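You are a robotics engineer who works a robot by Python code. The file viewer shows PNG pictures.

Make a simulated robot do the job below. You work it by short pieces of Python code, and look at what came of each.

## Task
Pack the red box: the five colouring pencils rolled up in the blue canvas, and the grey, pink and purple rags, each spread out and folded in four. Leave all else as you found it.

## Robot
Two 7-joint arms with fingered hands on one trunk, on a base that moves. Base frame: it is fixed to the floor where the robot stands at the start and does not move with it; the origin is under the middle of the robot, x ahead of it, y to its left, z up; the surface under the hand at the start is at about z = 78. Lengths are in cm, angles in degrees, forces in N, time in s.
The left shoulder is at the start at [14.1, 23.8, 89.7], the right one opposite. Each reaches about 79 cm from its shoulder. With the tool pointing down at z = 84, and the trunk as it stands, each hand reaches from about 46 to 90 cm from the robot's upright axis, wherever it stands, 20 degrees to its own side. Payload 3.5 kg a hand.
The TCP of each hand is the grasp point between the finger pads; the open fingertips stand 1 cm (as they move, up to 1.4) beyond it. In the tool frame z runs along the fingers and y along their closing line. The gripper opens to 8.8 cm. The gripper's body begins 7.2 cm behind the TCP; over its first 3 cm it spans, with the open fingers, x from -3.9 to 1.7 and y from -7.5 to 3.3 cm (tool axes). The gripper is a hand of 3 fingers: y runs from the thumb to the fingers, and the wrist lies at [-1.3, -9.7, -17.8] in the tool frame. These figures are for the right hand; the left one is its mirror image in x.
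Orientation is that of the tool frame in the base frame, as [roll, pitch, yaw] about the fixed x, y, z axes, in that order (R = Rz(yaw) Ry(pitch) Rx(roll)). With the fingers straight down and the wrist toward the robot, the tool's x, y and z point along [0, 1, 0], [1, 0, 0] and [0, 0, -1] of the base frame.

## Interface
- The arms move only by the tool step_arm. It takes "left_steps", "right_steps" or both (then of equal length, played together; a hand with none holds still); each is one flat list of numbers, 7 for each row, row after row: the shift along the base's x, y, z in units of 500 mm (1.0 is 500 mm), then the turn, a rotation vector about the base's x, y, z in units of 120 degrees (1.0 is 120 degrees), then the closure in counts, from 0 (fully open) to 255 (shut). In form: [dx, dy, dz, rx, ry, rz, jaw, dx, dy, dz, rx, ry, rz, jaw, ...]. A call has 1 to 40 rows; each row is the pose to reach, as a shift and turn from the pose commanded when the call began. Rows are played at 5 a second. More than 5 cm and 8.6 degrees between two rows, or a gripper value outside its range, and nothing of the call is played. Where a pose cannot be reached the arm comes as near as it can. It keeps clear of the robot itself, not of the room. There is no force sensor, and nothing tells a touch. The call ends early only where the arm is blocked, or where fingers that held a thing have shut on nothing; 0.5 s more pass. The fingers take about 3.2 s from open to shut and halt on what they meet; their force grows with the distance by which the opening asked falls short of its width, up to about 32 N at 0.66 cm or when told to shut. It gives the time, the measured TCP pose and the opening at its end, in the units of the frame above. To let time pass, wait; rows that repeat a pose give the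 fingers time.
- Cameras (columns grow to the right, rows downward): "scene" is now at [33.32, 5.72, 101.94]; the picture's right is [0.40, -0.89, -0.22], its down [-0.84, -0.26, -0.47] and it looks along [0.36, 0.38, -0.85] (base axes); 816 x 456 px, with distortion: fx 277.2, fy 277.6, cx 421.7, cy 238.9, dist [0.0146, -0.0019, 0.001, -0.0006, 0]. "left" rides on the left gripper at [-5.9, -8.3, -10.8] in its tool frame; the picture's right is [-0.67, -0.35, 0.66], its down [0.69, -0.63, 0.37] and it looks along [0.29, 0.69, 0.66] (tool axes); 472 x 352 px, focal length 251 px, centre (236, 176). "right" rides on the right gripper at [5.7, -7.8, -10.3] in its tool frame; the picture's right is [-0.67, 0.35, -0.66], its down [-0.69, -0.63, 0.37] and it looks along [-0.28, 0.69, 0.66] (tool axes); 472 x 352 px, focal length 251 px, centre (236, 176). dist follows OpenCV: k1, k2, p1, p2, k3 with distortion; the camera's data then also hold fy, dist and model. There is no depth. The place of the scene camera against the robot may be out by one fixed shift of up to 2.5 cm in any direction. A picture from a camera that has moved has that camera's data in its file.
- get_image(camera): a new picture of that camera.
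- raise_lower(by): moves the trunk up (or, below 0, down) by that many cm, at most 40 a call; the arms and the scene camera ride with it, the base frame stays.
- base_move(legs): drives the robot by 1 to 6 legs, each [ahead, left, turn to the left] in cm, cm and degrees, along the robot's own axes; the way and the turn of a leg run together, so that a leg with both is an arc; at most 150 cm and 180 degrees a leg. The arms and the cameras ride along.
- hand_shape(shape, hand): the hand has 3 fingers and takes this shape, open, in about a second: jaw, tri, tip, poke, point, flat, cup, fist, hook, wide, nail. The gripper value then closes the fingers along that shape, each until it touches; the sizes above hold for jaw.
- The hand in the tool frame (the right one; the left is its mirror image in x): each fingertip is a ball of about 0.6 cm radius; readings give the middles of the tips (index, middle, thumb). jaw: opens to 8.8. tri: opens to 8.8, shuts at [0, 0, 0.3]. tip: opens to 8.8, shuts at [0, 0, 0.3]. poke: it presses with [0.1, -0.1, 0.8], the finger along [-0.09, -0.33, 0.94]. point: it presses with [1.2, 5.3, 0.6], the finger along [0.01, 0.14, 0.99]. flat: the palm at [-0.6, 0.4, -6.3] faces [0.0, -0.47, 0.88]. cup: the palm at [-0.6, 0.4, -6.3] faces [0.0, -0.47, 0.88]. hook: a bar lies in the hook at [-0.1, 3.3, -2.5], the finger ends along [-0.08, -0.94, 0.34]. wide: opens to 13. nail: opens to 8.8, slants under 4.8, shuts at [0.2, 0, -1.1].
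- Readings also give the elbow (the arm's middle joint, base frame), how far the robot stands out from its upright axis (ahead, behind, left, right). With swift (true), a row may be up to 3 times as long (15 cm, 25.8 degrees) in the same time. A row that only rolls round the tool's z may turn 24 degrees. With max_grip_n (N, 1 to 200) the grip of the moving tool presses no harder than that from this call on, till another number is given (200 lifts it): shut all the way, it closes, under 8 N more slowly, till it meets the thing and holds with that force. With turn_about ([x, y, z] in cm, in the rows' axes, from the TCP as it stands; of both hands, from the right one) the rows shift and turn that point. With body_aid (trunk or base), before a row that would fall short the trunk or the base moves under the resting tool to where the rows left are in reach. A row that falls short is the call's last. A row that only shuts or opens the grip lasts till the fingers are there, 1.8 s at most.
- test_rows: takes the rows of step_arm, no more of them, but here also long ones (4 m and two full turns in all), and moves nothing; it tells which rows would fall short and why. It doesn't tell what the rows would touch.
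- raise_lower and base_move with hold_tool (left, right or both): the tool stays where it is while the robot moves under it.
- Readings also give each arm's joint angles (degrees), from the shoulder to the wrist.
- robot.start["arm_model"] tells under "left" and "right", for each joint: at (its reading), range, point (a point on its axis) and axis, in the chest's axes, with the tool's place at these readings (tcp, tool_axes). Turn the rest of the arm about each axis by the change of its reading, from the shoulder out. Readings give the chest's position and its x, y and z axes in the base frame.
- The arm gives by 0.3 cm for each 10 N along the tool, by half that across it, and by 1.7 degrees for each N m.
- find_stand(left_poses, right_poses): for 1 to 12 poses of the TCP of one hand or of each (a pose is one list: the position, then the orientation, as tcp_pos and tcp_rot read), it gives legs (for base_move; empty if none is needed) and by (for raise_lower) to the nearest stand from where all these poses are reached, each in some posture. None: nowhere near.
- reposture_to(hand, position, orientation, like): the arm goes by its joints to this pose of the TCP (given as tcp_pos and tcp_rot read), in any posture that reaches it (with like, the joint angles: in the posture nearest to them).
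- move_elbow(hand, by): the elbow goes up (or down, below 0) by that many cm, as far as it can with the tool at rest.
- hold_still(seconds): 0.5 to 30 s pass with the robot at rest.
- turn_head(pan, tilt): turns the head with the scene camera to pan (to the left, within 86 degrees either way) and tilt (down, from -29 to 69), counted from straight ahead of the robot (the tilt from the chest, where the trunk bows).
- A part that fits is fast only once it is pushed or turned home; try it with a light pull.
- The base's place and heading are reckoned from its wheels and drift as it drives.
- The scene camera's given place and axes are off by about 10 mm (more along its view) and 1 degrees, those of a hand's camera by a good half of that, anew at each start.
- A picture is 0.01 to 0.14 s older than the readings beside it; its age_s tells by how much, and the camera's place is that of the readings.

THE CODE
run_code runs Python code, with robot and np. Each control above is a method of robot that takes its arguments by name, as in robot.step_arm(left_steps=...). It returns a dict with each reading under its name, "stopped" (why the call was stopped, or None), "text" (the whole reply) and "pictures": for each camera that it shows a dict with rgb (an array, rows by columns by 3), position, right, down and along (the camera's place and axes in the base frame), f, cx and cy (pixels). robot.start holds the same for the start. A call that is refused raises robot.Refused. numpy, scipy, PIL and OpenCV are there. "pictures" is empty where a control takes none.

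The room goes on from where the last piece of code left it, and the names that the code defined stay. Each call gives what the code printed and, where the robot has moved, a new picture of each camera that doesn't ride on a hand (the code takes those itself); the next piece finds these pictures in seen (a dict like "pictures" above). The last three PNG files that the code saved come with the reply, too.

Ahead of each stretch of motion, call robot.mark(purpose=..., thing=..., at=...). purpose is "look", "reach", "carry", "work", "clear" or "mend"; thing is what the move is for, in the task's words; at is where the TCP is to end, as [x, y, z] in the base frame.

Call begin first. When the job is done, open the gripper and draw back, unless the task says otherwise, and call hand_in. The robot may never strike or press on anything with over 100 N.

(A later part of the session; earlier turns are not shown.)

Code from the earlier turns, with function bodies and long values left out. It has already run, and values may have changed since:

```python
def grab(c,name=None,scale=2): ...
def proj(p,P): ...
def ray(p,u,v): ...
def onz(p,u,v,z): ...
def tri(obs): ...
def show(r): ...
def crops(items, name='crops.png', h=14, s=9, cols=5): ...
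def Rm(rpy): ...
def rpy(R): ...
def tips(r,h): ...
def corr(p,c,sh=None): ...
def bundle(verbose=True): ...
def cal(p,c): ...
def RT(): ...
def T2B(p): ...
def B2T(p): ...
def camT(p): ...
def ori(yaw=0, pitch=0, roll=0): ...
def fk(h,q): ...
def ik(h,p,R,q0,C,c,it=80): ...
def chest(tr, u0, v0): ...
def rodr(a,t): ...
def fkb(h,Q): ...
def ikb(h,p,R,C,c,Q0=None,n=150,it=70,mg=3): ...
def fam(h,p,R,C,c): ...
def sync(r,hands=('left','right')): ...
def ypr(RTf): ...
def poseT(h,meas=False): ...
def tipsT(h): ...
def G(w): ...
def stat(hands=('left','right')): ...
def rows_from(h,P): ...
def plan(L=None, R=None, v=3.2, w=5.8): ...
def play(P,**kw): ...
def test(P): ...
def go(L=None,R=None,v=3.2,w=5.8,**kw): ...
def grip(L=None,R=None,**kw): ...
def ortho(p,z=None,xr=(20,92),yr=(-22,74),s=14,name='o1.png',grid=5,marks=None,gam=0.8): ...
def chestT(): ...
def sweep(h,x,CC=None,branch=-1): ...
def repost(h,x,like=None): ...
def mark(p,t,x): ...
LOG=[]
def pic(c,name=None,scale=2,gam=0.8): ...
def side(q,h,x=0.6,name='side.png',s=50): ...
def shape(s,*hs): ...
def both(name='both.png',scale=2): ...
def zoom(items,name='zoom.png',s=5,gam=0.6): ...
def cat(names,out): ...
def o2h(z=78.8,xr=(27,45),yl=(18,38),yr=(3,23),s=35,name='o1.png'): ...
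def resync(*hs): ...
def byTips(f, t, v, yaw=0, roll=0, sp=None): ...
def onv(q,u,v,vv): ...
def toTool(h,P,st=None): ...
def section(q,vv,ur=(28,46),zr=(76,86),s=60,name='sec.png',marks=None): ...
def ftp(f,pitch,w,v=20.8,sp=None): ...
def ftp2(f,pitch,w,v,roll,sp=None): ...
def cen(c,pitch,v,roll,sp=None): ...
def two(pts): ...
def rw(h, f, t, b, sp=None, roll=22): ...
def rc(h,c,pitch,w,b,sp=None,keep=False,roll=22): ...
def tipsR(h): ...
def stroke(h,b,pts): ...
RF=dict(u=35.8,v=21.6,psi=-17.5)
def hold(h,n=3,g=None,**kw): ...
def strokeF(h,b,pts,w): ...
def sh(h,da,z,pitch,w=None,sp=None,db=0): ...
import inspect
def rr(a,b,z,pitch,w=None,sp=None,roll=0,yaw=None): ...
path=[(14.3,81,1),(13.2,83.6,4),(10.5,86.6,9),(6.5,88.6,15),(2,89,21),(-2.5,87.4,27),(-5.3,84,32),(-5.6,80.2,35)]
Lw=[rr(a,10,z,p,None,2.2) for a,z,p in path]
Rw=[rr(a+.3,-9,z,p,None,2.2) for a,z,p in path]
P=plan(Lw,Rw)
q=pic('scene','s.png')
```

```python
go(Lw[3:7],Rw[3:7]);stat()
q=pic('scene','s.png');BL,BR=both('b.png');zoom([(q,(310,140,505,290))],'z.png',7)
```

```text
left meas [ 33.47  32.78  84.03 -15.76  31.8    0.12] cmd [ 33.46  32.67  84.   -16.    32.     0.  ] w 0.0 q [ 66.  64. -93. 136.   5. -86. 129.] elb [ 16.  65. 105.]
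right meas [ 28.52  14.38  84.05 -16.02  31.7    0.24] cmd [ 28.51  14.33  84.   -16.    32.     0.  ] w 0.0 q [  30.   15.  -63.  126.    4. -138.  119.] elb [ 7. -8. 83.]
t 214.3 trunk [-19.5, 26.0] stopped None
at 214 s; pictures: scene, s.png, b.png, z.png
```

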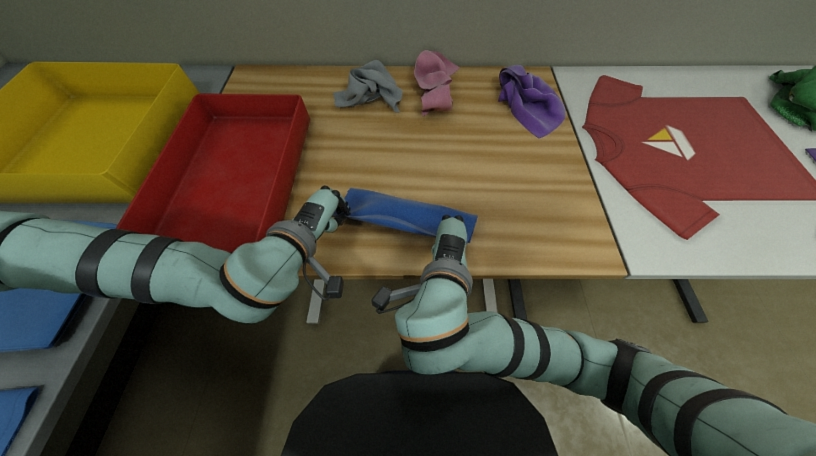

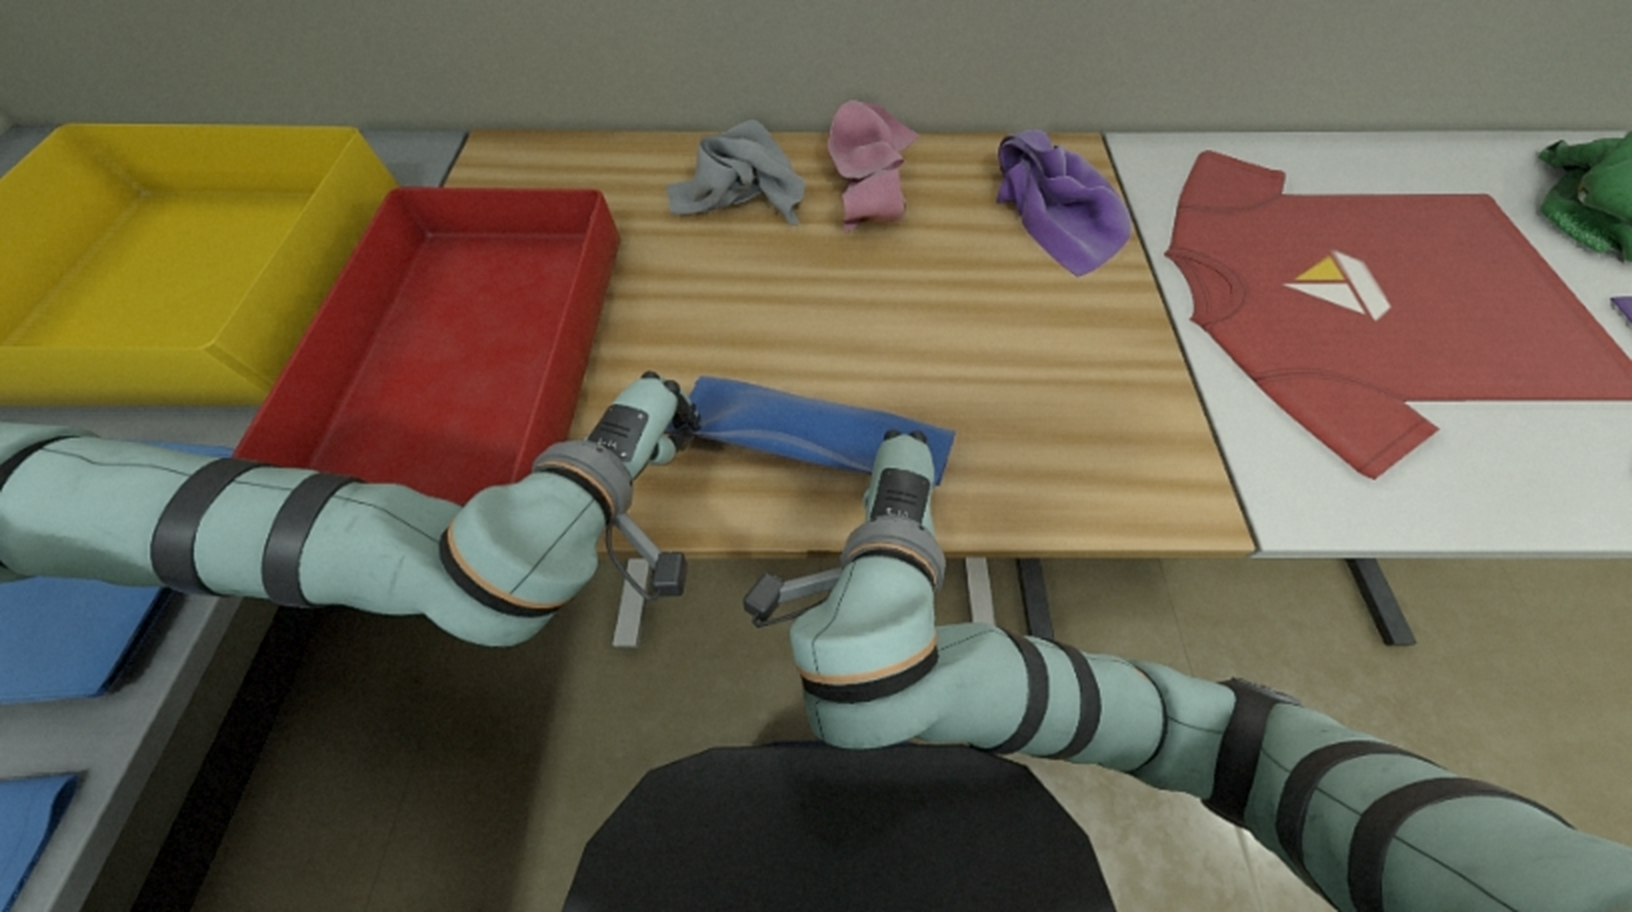

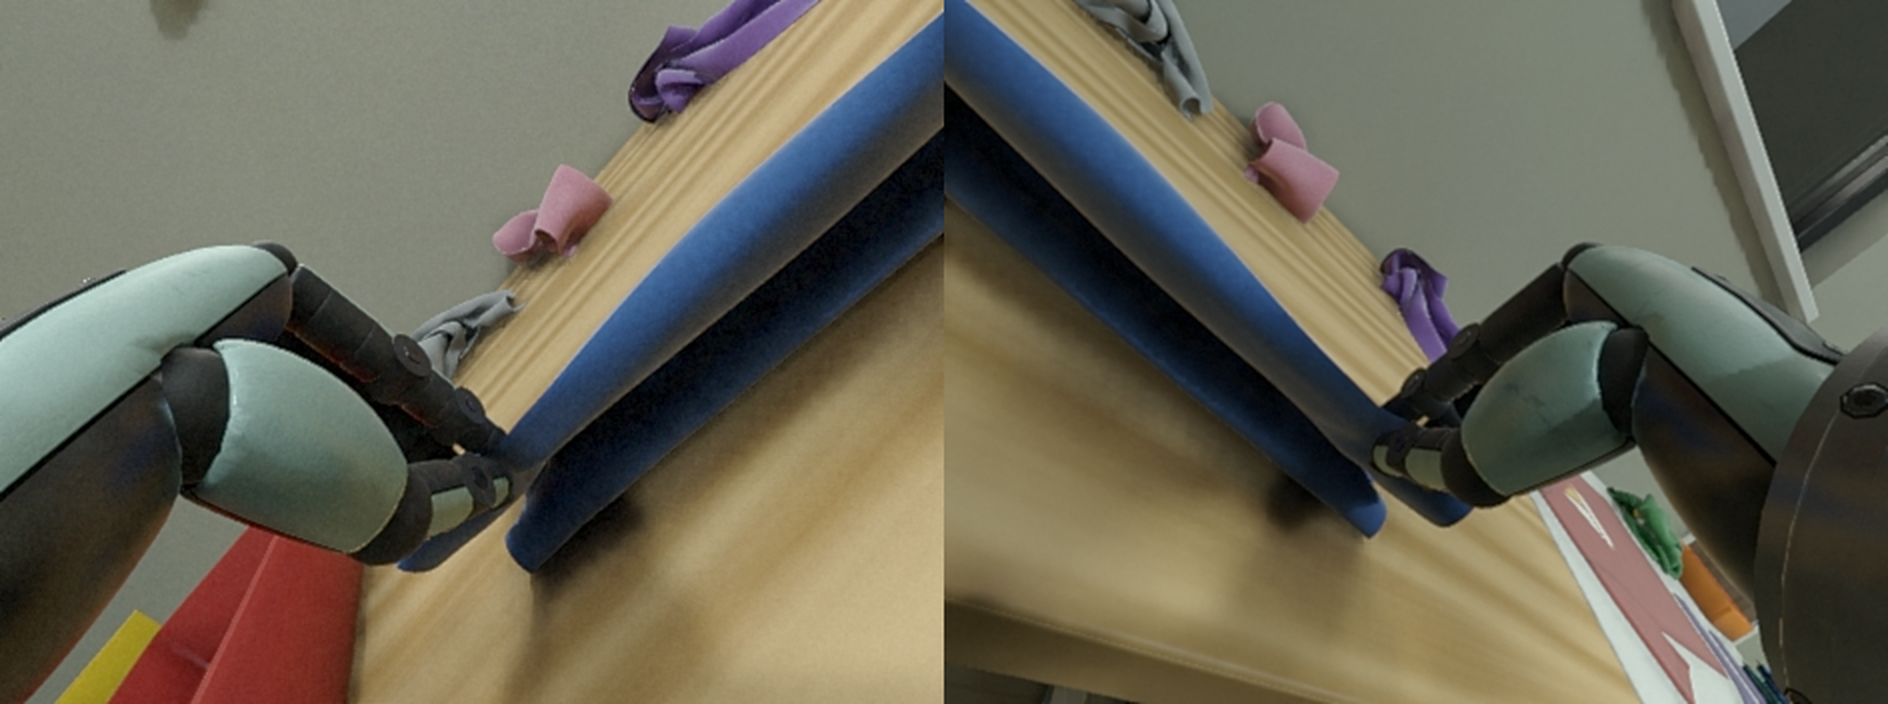

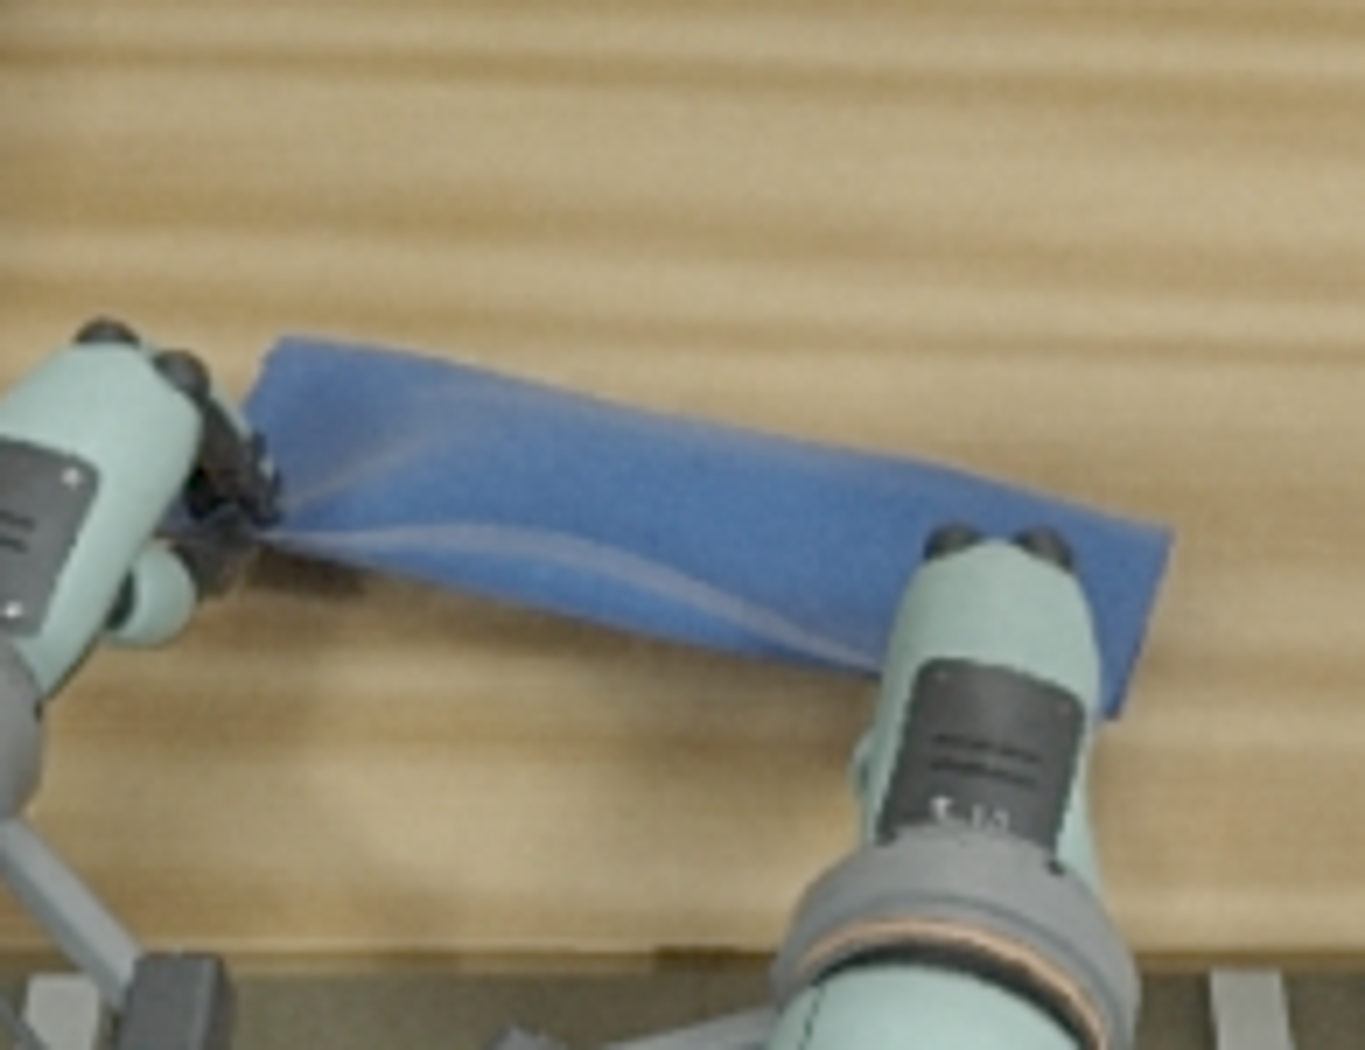

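```python
Lw=[rr(-6.0,10,81.5,34,None,2),rr(-6.2,10,79.7,34,None,1.5)];Rw=[rr(-5.7,-9,81.5,34,None,2),rr(-5.9,-9,79.7,34,None,1.5)]
P=plan(Lw,Rw);t=test(P);print(t)
if t.startswith('every'):
    play(P);stat();print(tipsR('left'),tipsR('right'))
q=pic('scene');BL,BR=both('b.png');zoom([(q,(310,140,505,290))],'z.png',7)
```

```text
every row is in reach
left fingertips at the last pose, as now bent (base frame): [[24.9, 38.6, 79.4], [24.8, 40.0, 79.3], [24.2, 39.3, 78.9]]
right fingertips at the last pose, as now bent (base frame): [[24.3, 20.5, 79.5], [23.9, 19.2, 79.4], [23.2, 20.2, 79.0]]
left meas [ 32.6   32.99  79.69 -15.83  34.     0.24] cmd [ 32.6   32.92  79.7  -16.    34.     0.  ] w 0.0 q [ 60.  61. -96. 130.  -6. -86. 133.] elb [ 15.  65. 102.]
right meas [ 27.66  14.56  79.76 -16.13  33.7    0.24] cmd [ 27.65  14.57  79.7  -16.    34.     0.  ] w 0.0 q [  28.   17.  -69.  120.   -2. -133.  125.] elb [  6. -10.  83.]
t 215.2 trunk [-19.5, 26.0] stopped None
[[-6.26  9.55 79.39]
 [-6.45 11.01 79.28]
 [-7.04 10.22 78.86]] [[-5.58 -8.54 79.58]
 [-5.9  -9.98 79.43]
 [-6.63 -8.88 78.98]]
at 216 s; pictures: scene, b.png, z.png
```

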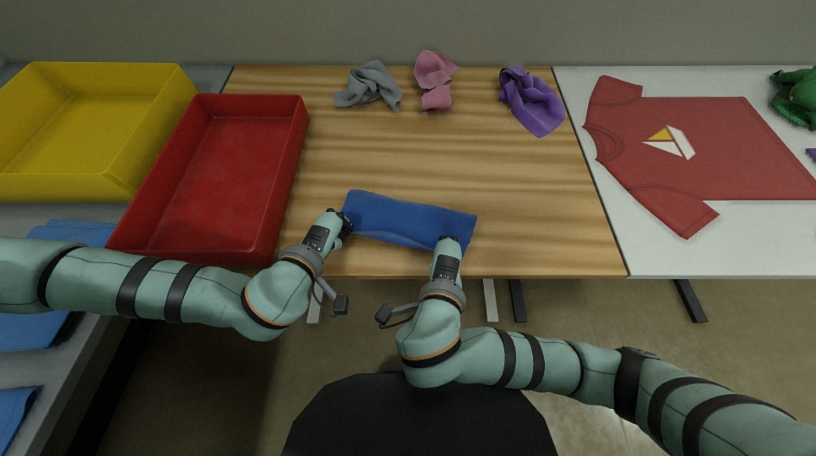

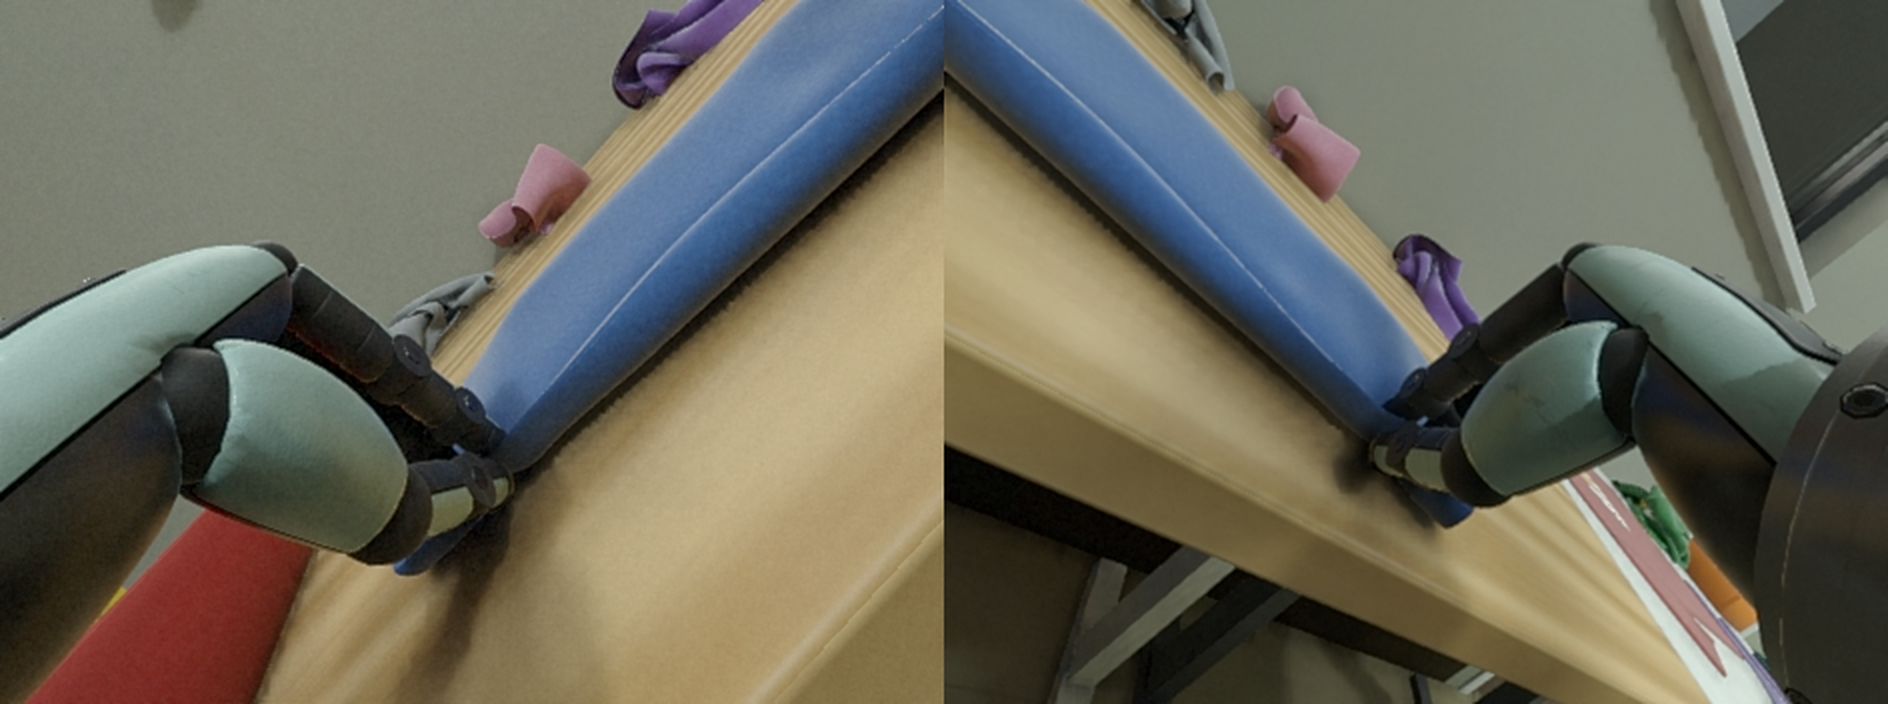

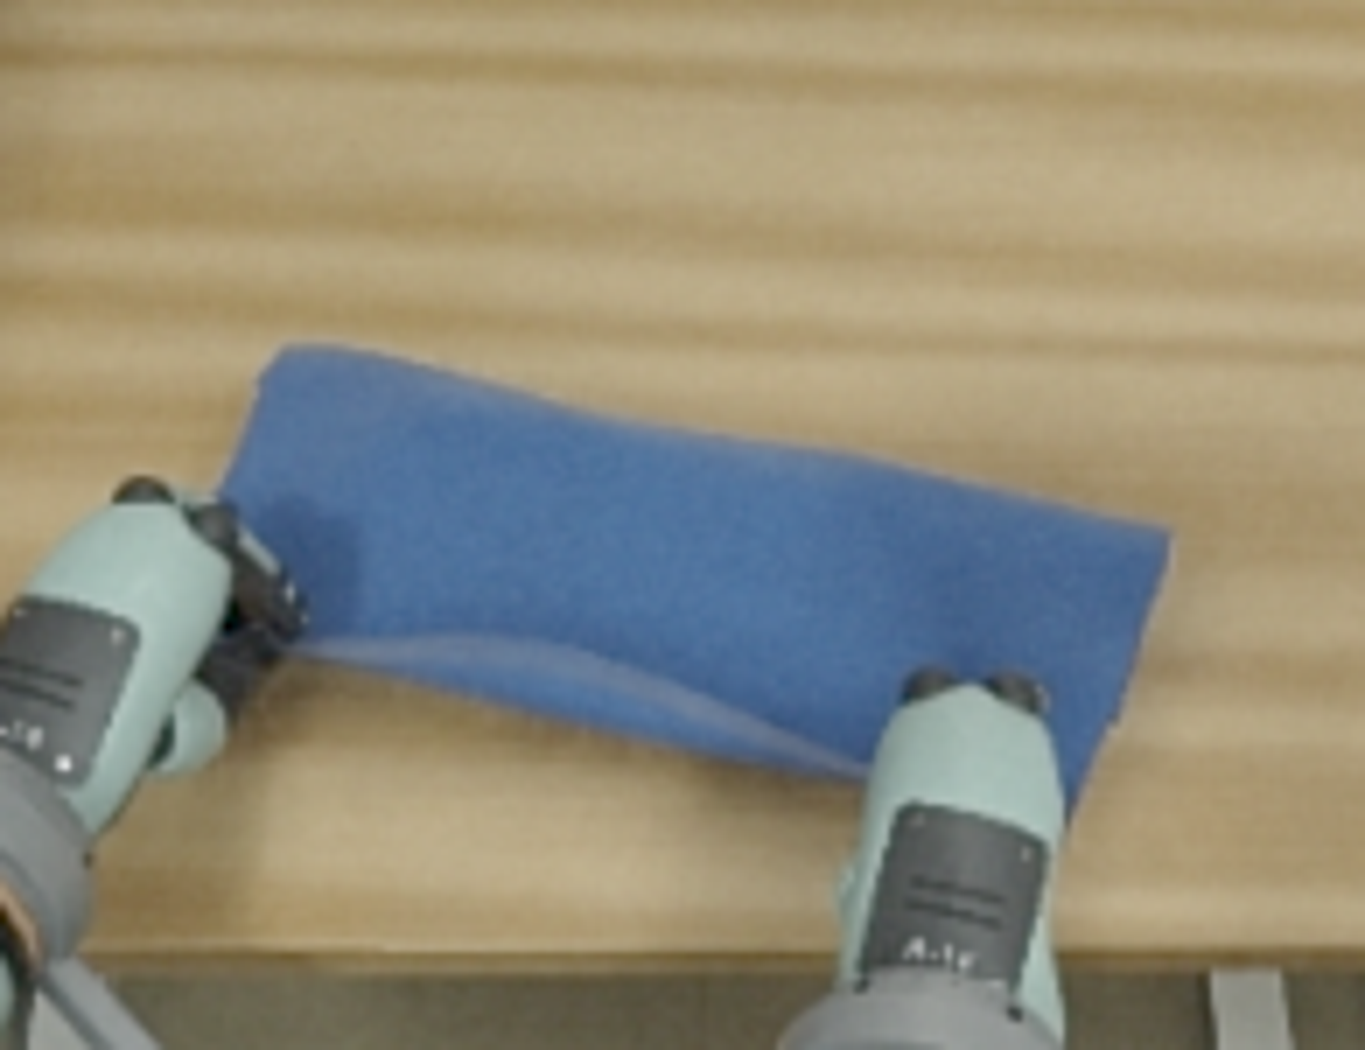

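```python
mark('clear','blue canvas',rr(-10,10,83,10))
pth=[(-6.3,80.0,32,1.2),(-8,79.7,22,1.2),(-9.6,79.7,14,1.2),(-10.2,82,10,2)]
Lw=[rr(a,10,z,p,w,1.3) for a,z,p,w in pth];Rw=[rr(a+.3,-9,z,p,w,1.3) for a,z,p,w in pth]
P=plan(Lw,Rw);t=test(P);print(t)
if t.startswith('every'):
    play(P);stat();print(tipsR('left'),tipsR('right'))
q=pic('scene');BL,BR=both('b.png');zoom([(q,(310,140,505,290))],'z.png',7)
```

```text
every row is in reach
left fingertips at the last pose, as now bent (base frame): [[20.8, 38.9, 81.7], [20.7, 40.3, 81.7], [20.0, 39.5, 81.6]]
right fingertips at the last pose, as now bent (base frame): [[20.2, 20.8, 81.8], [19.8, 19.4, 81.7], [19.0, 20.5, 81.6]]
left meas [ 28.78  34.13  81.95 -15.8   10.    -0.  ] cmd [ 28.75  34.02  82.   -16.    10.     0.  ] w 1.95 q [ 73.  67. -94. 141.  32. -82. 120.] elb [ 16.  65. 109.]
right meas [ 23.84  15.62  82.02 -15.93   9.8    0.2 ] cmd [ 23.8   15.68  82.   -16.    10.     0.  ] w 2.03 q [  19.    3.  -52.  129.   17. -144.  110.] elb [ 1. -3. 81.]
t 217.5 trunk [-19.5, 26.0] stopped None
[[ -8.67   9.64  81.86]
 [ -8.54  11.01  81.87]
 [-11.85  10.09  81.37]] [[ -8.24  -8.62  82.03]
 [ -8.22  -9.9   81.96]
 [-11.37  -9.    81.53]]
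at 218 s; pictures: scene, b.png, z.png
```

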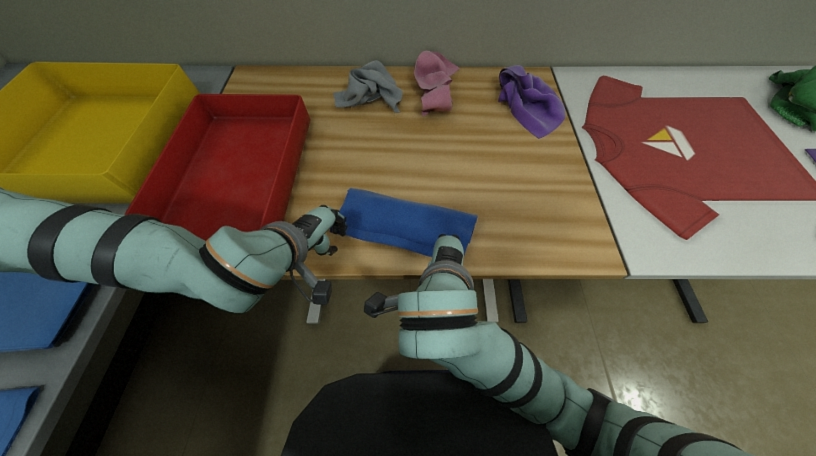

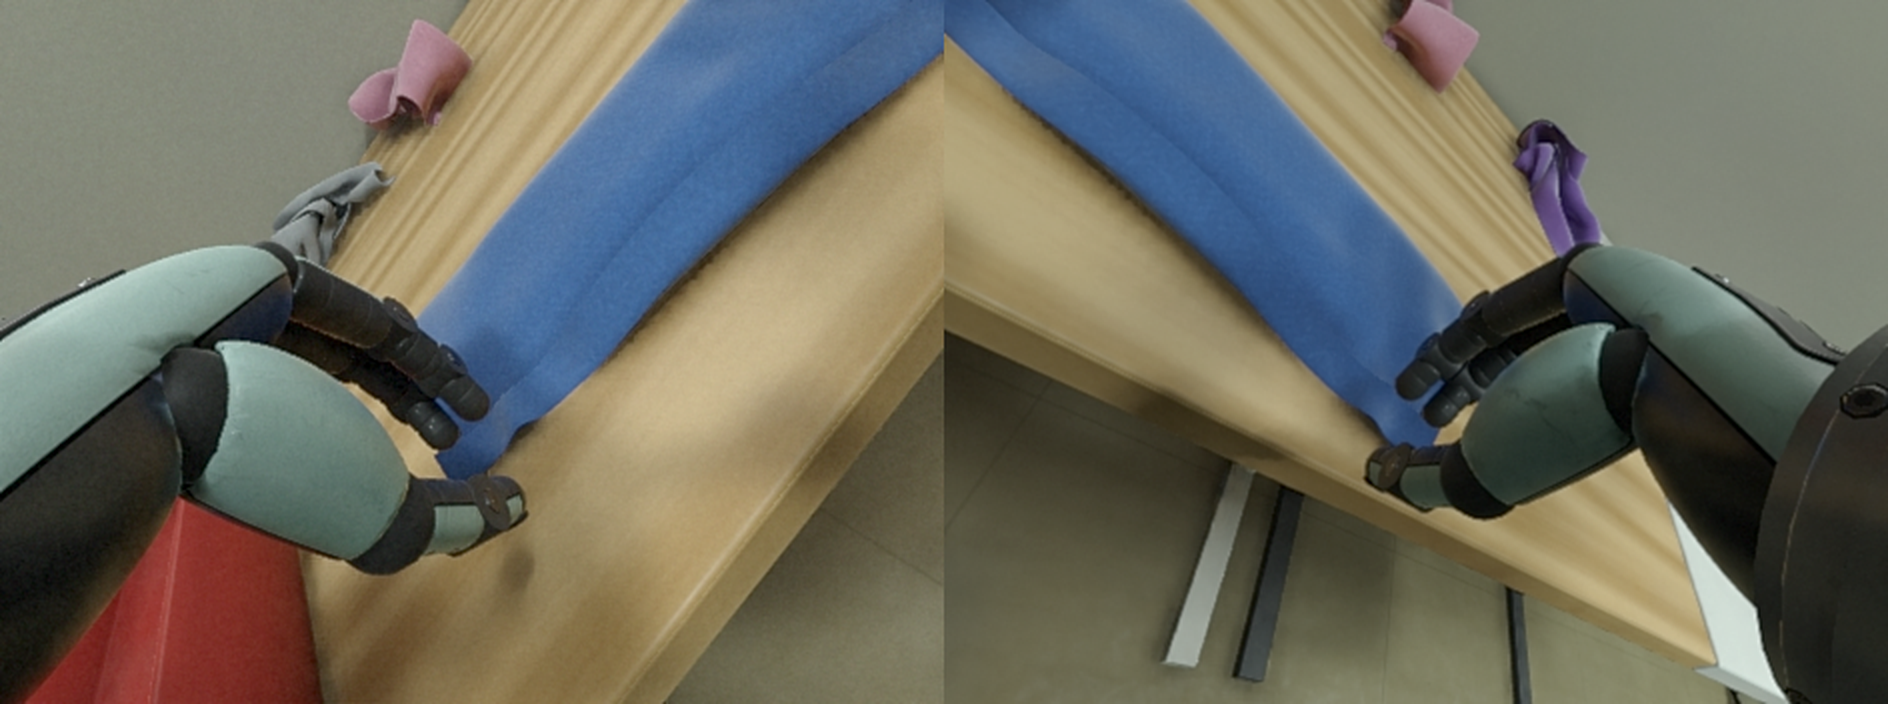

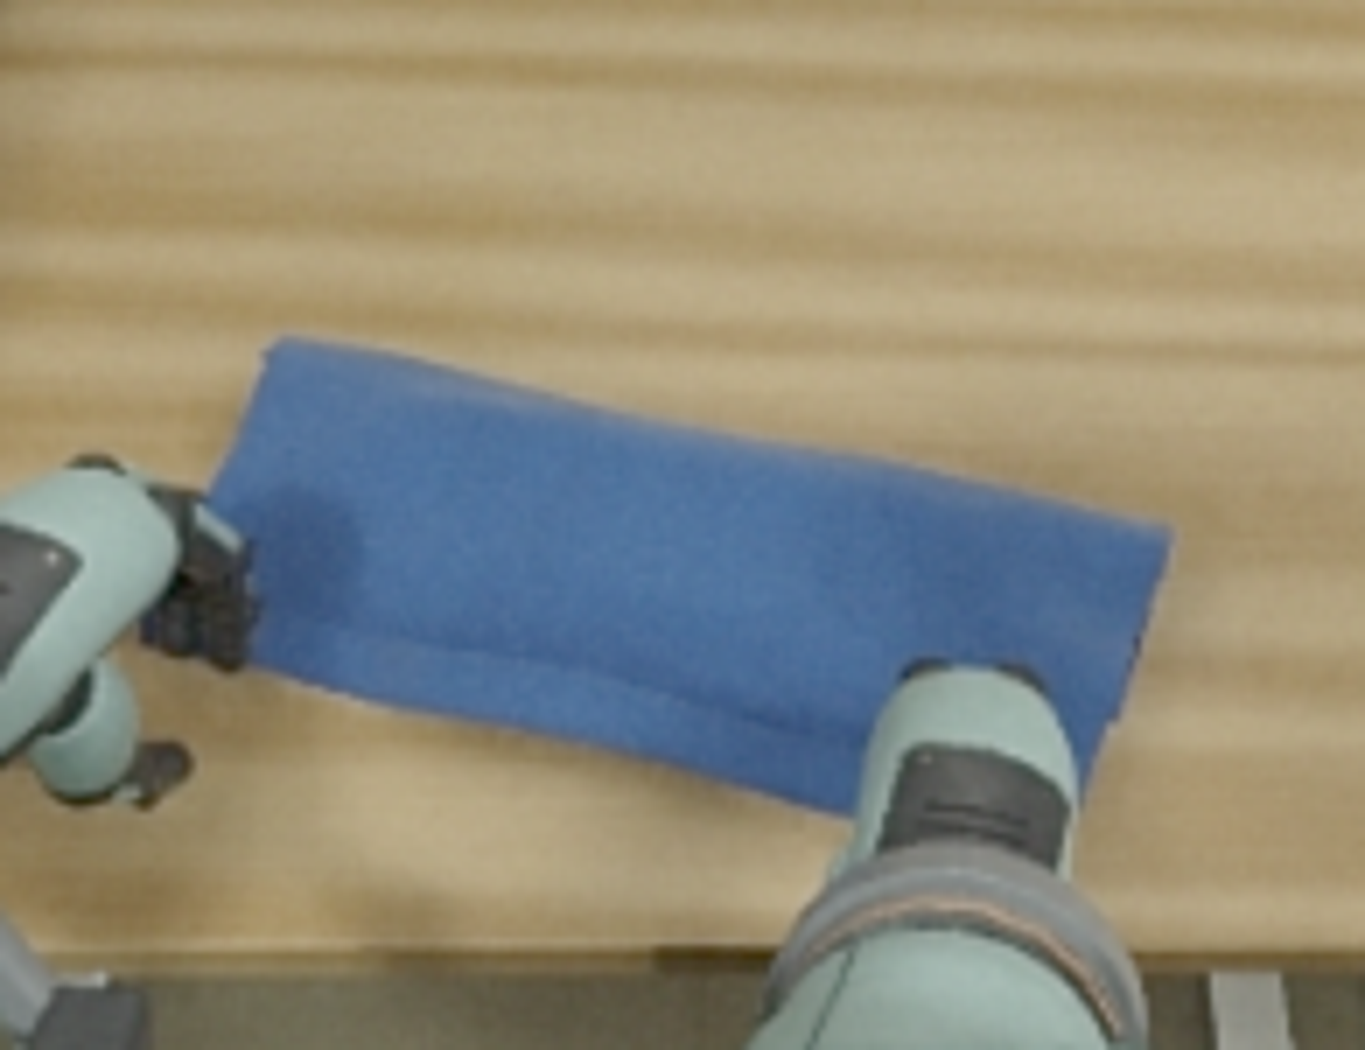

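```python
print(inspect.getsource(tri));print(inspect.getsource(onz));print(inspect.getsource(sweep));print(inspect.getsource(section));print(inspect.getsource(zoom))
def toR(p):
    p=np.atleast_2d(p);c,s=np.cos(np.radians(RF['psi'])),np.sin(np.radians(RF['psi']));d=p[:,:2]-[RF['u'],RF['v']]
    return np.round(np.c_[d[:,0]*c+d[:,1]*s,-d[:,0]*s+d[:,1]*c,p[:,2]],2)
for nm,(x,y),z in [('front L',(282,340),79.3),('front mid',(730,437),79.8),('front R',(1170,528),79.3),('rear mid',(600,745),78.5),('hem mid',(600,680),78.7),('R end notch',(1115,722),78.5)]:
    p=onz(q,310+x/7,140+y/7,z);print(nm,np.round(p,1),toR(p))
qs=[l for l in LOG if True]
print(type(LOG),len(LOG))
ortho(q,z=78.4,xr=(20,70),yr=(42,74),s=20,name='o1.png',grid=2)
ortho(q,z=84.4,xr=(20,70),yr=(42,74),s=20,name='o2.png',grid=2);cat(['o1.png','o2.png'],'o3.png')
```

```text
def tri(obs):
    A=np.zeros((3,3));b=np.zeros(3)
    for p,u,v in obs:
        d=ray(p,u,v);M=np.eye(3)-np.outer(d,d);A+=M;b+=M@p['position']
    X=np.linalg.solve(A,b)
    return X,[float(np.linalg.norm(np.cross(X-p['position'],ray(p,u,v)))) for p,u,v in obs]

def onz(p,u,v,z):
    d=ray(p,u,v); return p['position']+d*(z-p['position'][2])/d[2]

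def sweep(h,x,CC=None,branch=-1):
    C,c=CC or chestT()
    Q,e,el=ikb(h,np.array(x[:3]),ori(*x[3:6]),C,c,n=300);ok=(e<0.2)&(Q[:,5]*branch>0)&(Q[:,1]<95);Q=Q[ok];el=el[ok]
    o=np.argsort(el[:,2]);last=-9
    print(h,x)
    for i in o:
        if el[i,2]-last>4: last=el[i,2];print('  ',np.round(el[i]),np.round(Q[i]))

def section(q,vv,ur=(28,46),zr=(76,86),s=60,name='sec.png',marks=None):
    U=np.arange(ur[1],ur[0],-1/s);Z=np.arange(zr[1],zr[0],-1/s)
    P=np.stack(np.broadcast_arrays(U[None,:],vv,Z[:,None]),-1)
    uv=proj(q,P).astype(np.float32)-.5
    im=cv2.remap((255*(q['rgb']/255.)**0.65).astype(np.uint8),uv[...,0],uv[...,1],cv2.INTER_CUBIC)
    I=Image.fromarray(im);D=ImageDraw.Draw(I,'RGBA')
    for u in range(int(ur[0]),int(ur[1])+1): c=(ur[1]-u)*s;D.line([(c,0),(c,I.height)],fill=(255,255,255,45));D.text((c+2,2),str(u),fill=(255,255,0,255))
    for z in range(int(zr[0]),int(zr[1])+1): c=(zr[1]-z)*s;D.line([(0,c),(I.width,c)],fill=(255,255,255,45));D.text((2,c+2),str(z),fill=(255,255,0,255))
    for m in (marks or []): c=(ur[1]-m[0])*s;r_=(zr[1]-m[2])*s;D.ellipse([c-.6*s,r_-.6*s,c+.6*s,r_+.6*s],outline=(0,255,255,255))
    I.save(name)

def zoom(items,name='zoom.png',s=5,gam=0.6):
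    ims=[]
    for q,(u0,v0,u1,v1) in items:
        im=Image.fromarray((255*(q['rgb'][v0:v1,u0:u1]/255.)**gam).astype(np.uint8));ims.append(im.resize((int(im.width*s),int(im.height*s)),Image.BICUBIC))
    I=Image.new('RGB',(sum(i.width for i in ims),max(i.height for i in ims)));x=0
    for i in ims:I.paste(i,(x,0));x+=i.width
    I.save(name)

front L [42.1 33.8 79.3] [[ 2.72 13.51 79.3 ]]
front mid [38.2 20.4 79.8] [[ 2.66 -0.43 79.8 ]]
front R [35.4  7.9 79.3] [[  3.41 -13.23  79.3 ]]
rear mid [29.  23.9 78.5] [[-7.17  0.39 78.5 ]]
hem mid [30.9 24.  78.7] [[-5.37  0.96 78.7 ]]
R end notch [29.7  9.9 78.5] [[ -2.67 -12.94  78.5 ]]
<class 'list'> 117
at 218 s; pictures: o3.png
```

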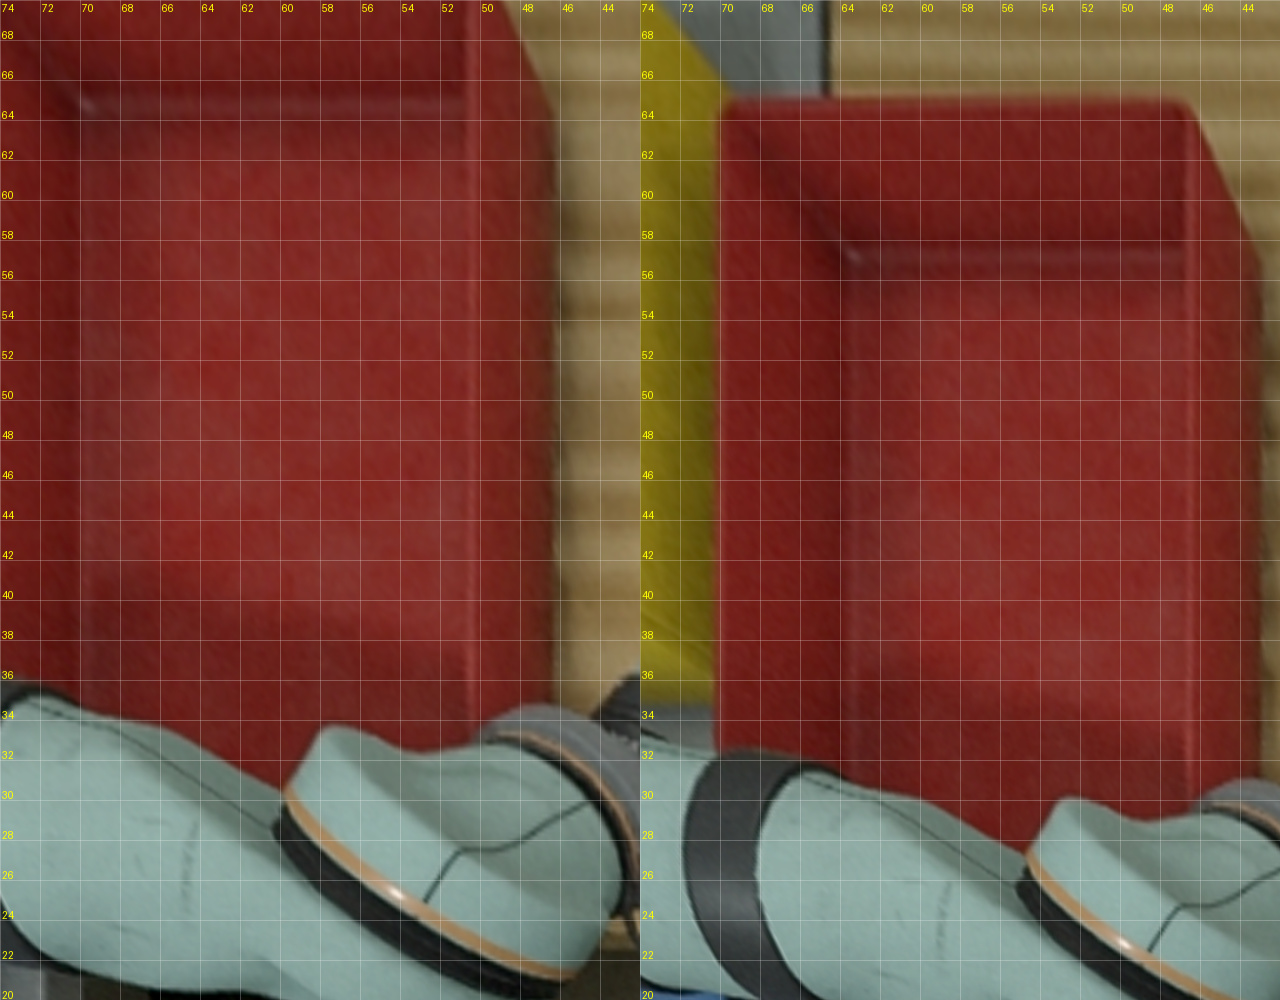

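```python
stat()
sweep('left',(45,64.3,79.6,-90,0,0))
sweep('left',(35.8,21.6,79.2,-16,0,0))
Lw=[rr(-6,8,84.5,6,4.5),rr(-0.5,1,85,1,7.4),rr(0,0,82.5,0,7.4,2),rr(0,0,79.1,0,7.4,1.5)]
Rw=[(25,9,85,-10,10,0,2),(31,0,89,0,10,0,3),(35,-3,91,0,10,0,3.5),(37,-4,92,0,10,0,3.5)]
P=plan(Lw,Rw);print(len(P['left']),test(P))
print(robot.start['arm_model']['left'])
```

```text
left meas [ 28.78  34.13  81.95 -15.8   10.    -0.  ] cmd [ 28.75  34.02  82.   -16.    10.     0.  ] w 1.95 q [ 73.  67. -94. 141.  32. -82. 120.] elb [ 16.  65. 109.]
right meas [ 23.84  15.62  82.02 -15.93   9.8    0.2 ] cmd [ 23.8   15.68  82.   -16.    10.     0.  ] w 2.03 q [  19.    3.  -52.  129.   17. -144.  110.] elb [ 1. -3. 81.]
t 217.5 trunk [-19.5, 26.0] stopped None
left (45, 64.3, 79.6, -90, 0, 0)
left (35.8, 21.6, 79.2, -16, 0, 0)
   [ 5. 38. 83.] [  27.   -5.  -22.  108.   27. -108.   47.]
   [14. 49. 88.] [  43.   20.  -43.  109.   46. -105.   77.]
   [17. 52. 92.] [  52.   29.  -55.  109.   52. -100.   88.]
   [21. 54. 98.] [ 64.  36. -68. 110.  55. -92.  98.]
   [ 23.  53. 102.] [ 73.  38. -79. 110.  56. -86. 105.]
   [ 25.  52. 107.] [ 84.  39. -91. 110.  56. -78. 112.]
   [ 26.  49. 113.] [  99.   37. -109.  110.   55.  -67.  123.]
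   [ 26.  45. 118.] [ 110.   31. -121.  110.   52.  -57.  133.]
   [ 25.  39. 122.] [ 121.   22. -135.  109.   46.  -47.  148.]
13 right hand would fall short: row 6, 7, 8, 9, 10, 11, 12, 13 (row 6: joint 4 at its end (1 is at the shoulder); short by 2.0 cm and 2.0 degrees; another posture of the arm reaches the last pose; with body_aid the robot looks for a place from which the rows are in reach)
left fingertips at the last pose, as now bent (base frame): [[32.0, 28.1, 78.8], [32.2, 29.5, 78.8], [28.8, 28.8, 78.8]]
right fingertips at the last pose, as now bent (base frame): [[38.5, 4.7, 92.0], [38.8, 3.3, 92.0], [35.5, 3.5, 91.6]]
{'at': [-51.21, 86.34, 126.9, 120.6, 146.99, -112.35, 66.03], 'range': [[-66.0, 170.0], [-23.0, 147.0], [-147.0, 147.0], [2.0, 144.0], [-164.0, 164.0], [-164.0, 164.0], [-172.0, 172.0]], 'point': [[3.55, 17.18, -0.01], [1.99, 23.7, 0.7], [-0.52, 32.36, 1.27], [-5.81, 52.55, 5.43], [-3.31, 50.41, 14.44], [2.82, 40.83, 30.2], [7.86, 40.83, 28.01]], 'axis': [[0.0019, -0.955, -0.2966], [0.6297, 0.2316, -0.7415], [0.2783, -0.9584, -0.063], [0.939, 0.2853, -0.1919], [-0.3155, 0.4929, -0.8109], [-0.7751, -0.3484, -0.5271], [-0.9167, -0.0004, 0.3995]], 'slides': [False, False, False, False, False, False, False], 'tcp': [20.0, 39.58, 19.48], 'tool_axes': [[0.0015, 1.0, 0.0042], [0.8708, -0.0033, 0.4917], [0.4917, 0.003, -0.8708]]}
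at 218 s; pictures: scene
```

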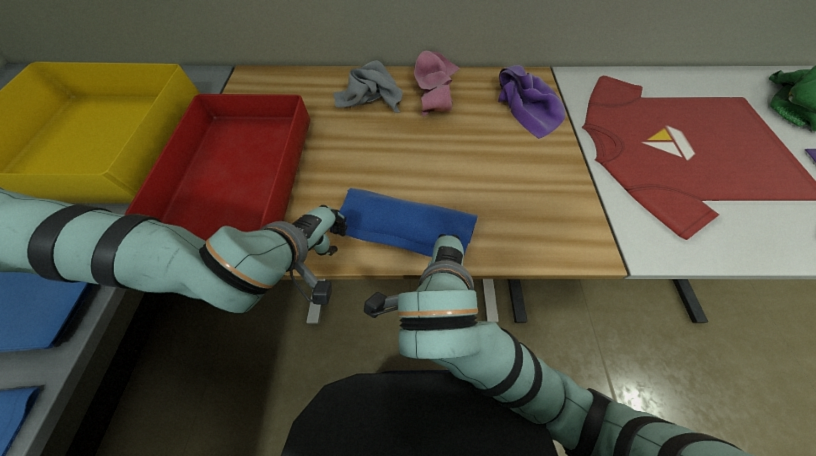

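```python
print(chestT())
sweep('left',(45,64.3,79.6,-90,0,0),branch=1)
for x in [(40,64.3,79.6,-90,0,0),(40,64.3,79.6,-90,0,-10),(40,64.3,79.6,-90,0,10),(40,52,79.6,-90,0,0),(40,52,79.6,90,0,0),(45,52,79.6,90,0,0)]:
    sweep('left',x)
```

```text
(array([[ 0.98, -0.  ,  0.18],
       [ 0.  ,  1.  ,  0.  ],
       [-0.18, -0.  ,  0.98]]), array([ -9.31,  19.59, 111.67]))
left (45, 64.3, 79.6, -90, 0, 0)
left (40, 64.3, 79.6, -90, 0, 0)
   [18. 58. 96.] [  54.   34.   38.   44.  102. -158.  -45.]
   [ 14.  65. 101.] [  50.   56.  -21.   43.  135. -118.  -64.]
   [ 24.  52. 105.] [  83.   28.  119.   44.  -17. -135.  -97.]
   [ 18.  64. 111.] [  84.   65. -121.   44. -161.  -89.  -98.]
left (40, 64.3, 79.6, -90, 0, -10)
   [ 21.  59. 104.] [  69.   49.  -48.   11.  151. -127.  -69.]
left (40, 64.3, 79.6, -90, 0, 10)
   [15. 58. 93.] [  46.   32.   37.   57.  106. -152.  -50.]
   [11. 65. 97.] [  39.   53.   -2.   57.  125. -115.  -66.]
   [ 10.  68. 101.] [ 43.  64. -26.  57. 138. -99. -75.]
   [ 11.  69. 107.] [ 56.  73. -61.  58. 158. -83. -89.]
   [ 25.  52. 111.] [  95.   33.  144.   57.  -53. -112. -128.]
   [ 17.  65. 115.] [  94.   68. -140.   57. -149.  -73. -120.]
left (40, 52, 79.6, -90, 0, 0)
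   [15. 53. 90.] [  45.   22.   25.   71.  117. -161.  -20.]
   [13. 62. 95.] [  42.   47.  -12.   71.  123. -114.  -43.]
   [13. 65. 99.] [ 46.  57. -30.  71. 131. -98. -51.]
   [ 14.  67. 105.] [ 57.  66. -55.  72. 143. -83. -62.]
   [ 16.  66. 110.] [ 76.  70. -90.  72. 161. -69. -77.]
   [ 20.  61. 117.] [ 101.   62. -137.   71. -161.  -61. -104.]
left (40, 52, 79.6, 90, 0, 0)
   [12. 43. 86.] [  40.    2.   11.   90.   18. -148.  132.]
   [16. 60. 97.] [  52.   47.  -44.   91.  104. -161. -163.]
   [ 18.  62. 102.] [  62.   54.  -61.   92.  102. -141. -169.]
   [ 21.  25. 111.] [ 112.  -20.  139.   91. -115.  -44.   77.]
left (45, 52, 79.6, 90, 0, 0)
   [16. 43. 89.] [  49.    5.   12.   75.   14. -139.  130.]
   [17. 31. 94.] [  64.  -18.   56.   76.  -46. -101.   93.]
   [ 21.  27. 106.] [  99.  -20.  117.   76. -100.  -62.   83.]
   [ 23.  29. 112.] [ 110.  -11.  142.   76. -130.  -49.   92.]
   [ 25.  52. 117.] [ 105.   44. -129.   76.  115.  -85.  167.]
at 218 s; pictures: none, as the robot has not moved
```

```python
Lw=[rr(-6,8,84.5,6,4.5),rr(-0.5,1.5,84.8,1,7.4),rr(-0.1,0.3,83,0,7.4,2)]
Rw=[(28,11,85,-12,8,0,2),(38,1,87,-4,8,0,3,4.2),(43,-4,88,0,10,0,3.5)]
P=plan(Lw,Rw);t=test(P);print(len(P['left']),t)
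if t.startswith('every'):
    mark('reach','pencils rolled in the blue canvas',rr(0,0,79.1,0))
    play(P);stat();print(tipsR('left'))
    q=pic('scene');BL,BR=both('b.png');zoom([(q,(310,140,505,290))],'z.png',7)
```

```text
11 every row is in reach
left fingertips at the last pose, as now bent (base frame): [[31.9, 28.4, 82.7], [32.1, 29.8, 82.7], [28.7, 29.1, 82.7]]
right fingertips at the last pose, as now bent (base frame): [[44.4, 5.9, 88.0], [44.7, 4.6, 88.0], [41.4, 4.8, 87.6]]
left meas [ 35.8   21.9   82.99 -16.    -0.1    0.2 ] cmd [ 35.79  21.92  83.   -16.    -0.     0.  ] w 7.49 q [ 89.  42. -91. 115.  62. -81. 114.] elb [ 25.  53. 110.]
right meas [43.   -3.97 87.97  0.15 10.1   0.3 ] cmd [43. -4. 88. -0. 10.  0.] w 3.51 q [  33.   37.  -12.  118.   53. -103.   66.] elb [ 10. -20.  90.]
t 220.9 trunk [-19.5, 26.0] stopped None
[[ 4.22 -0.17 82.66]
 [ 4.15  1.29 82.55]
 [-4.39  0.39 82.65]]
at 221 s; pictures: scene, b.png, z.png
```

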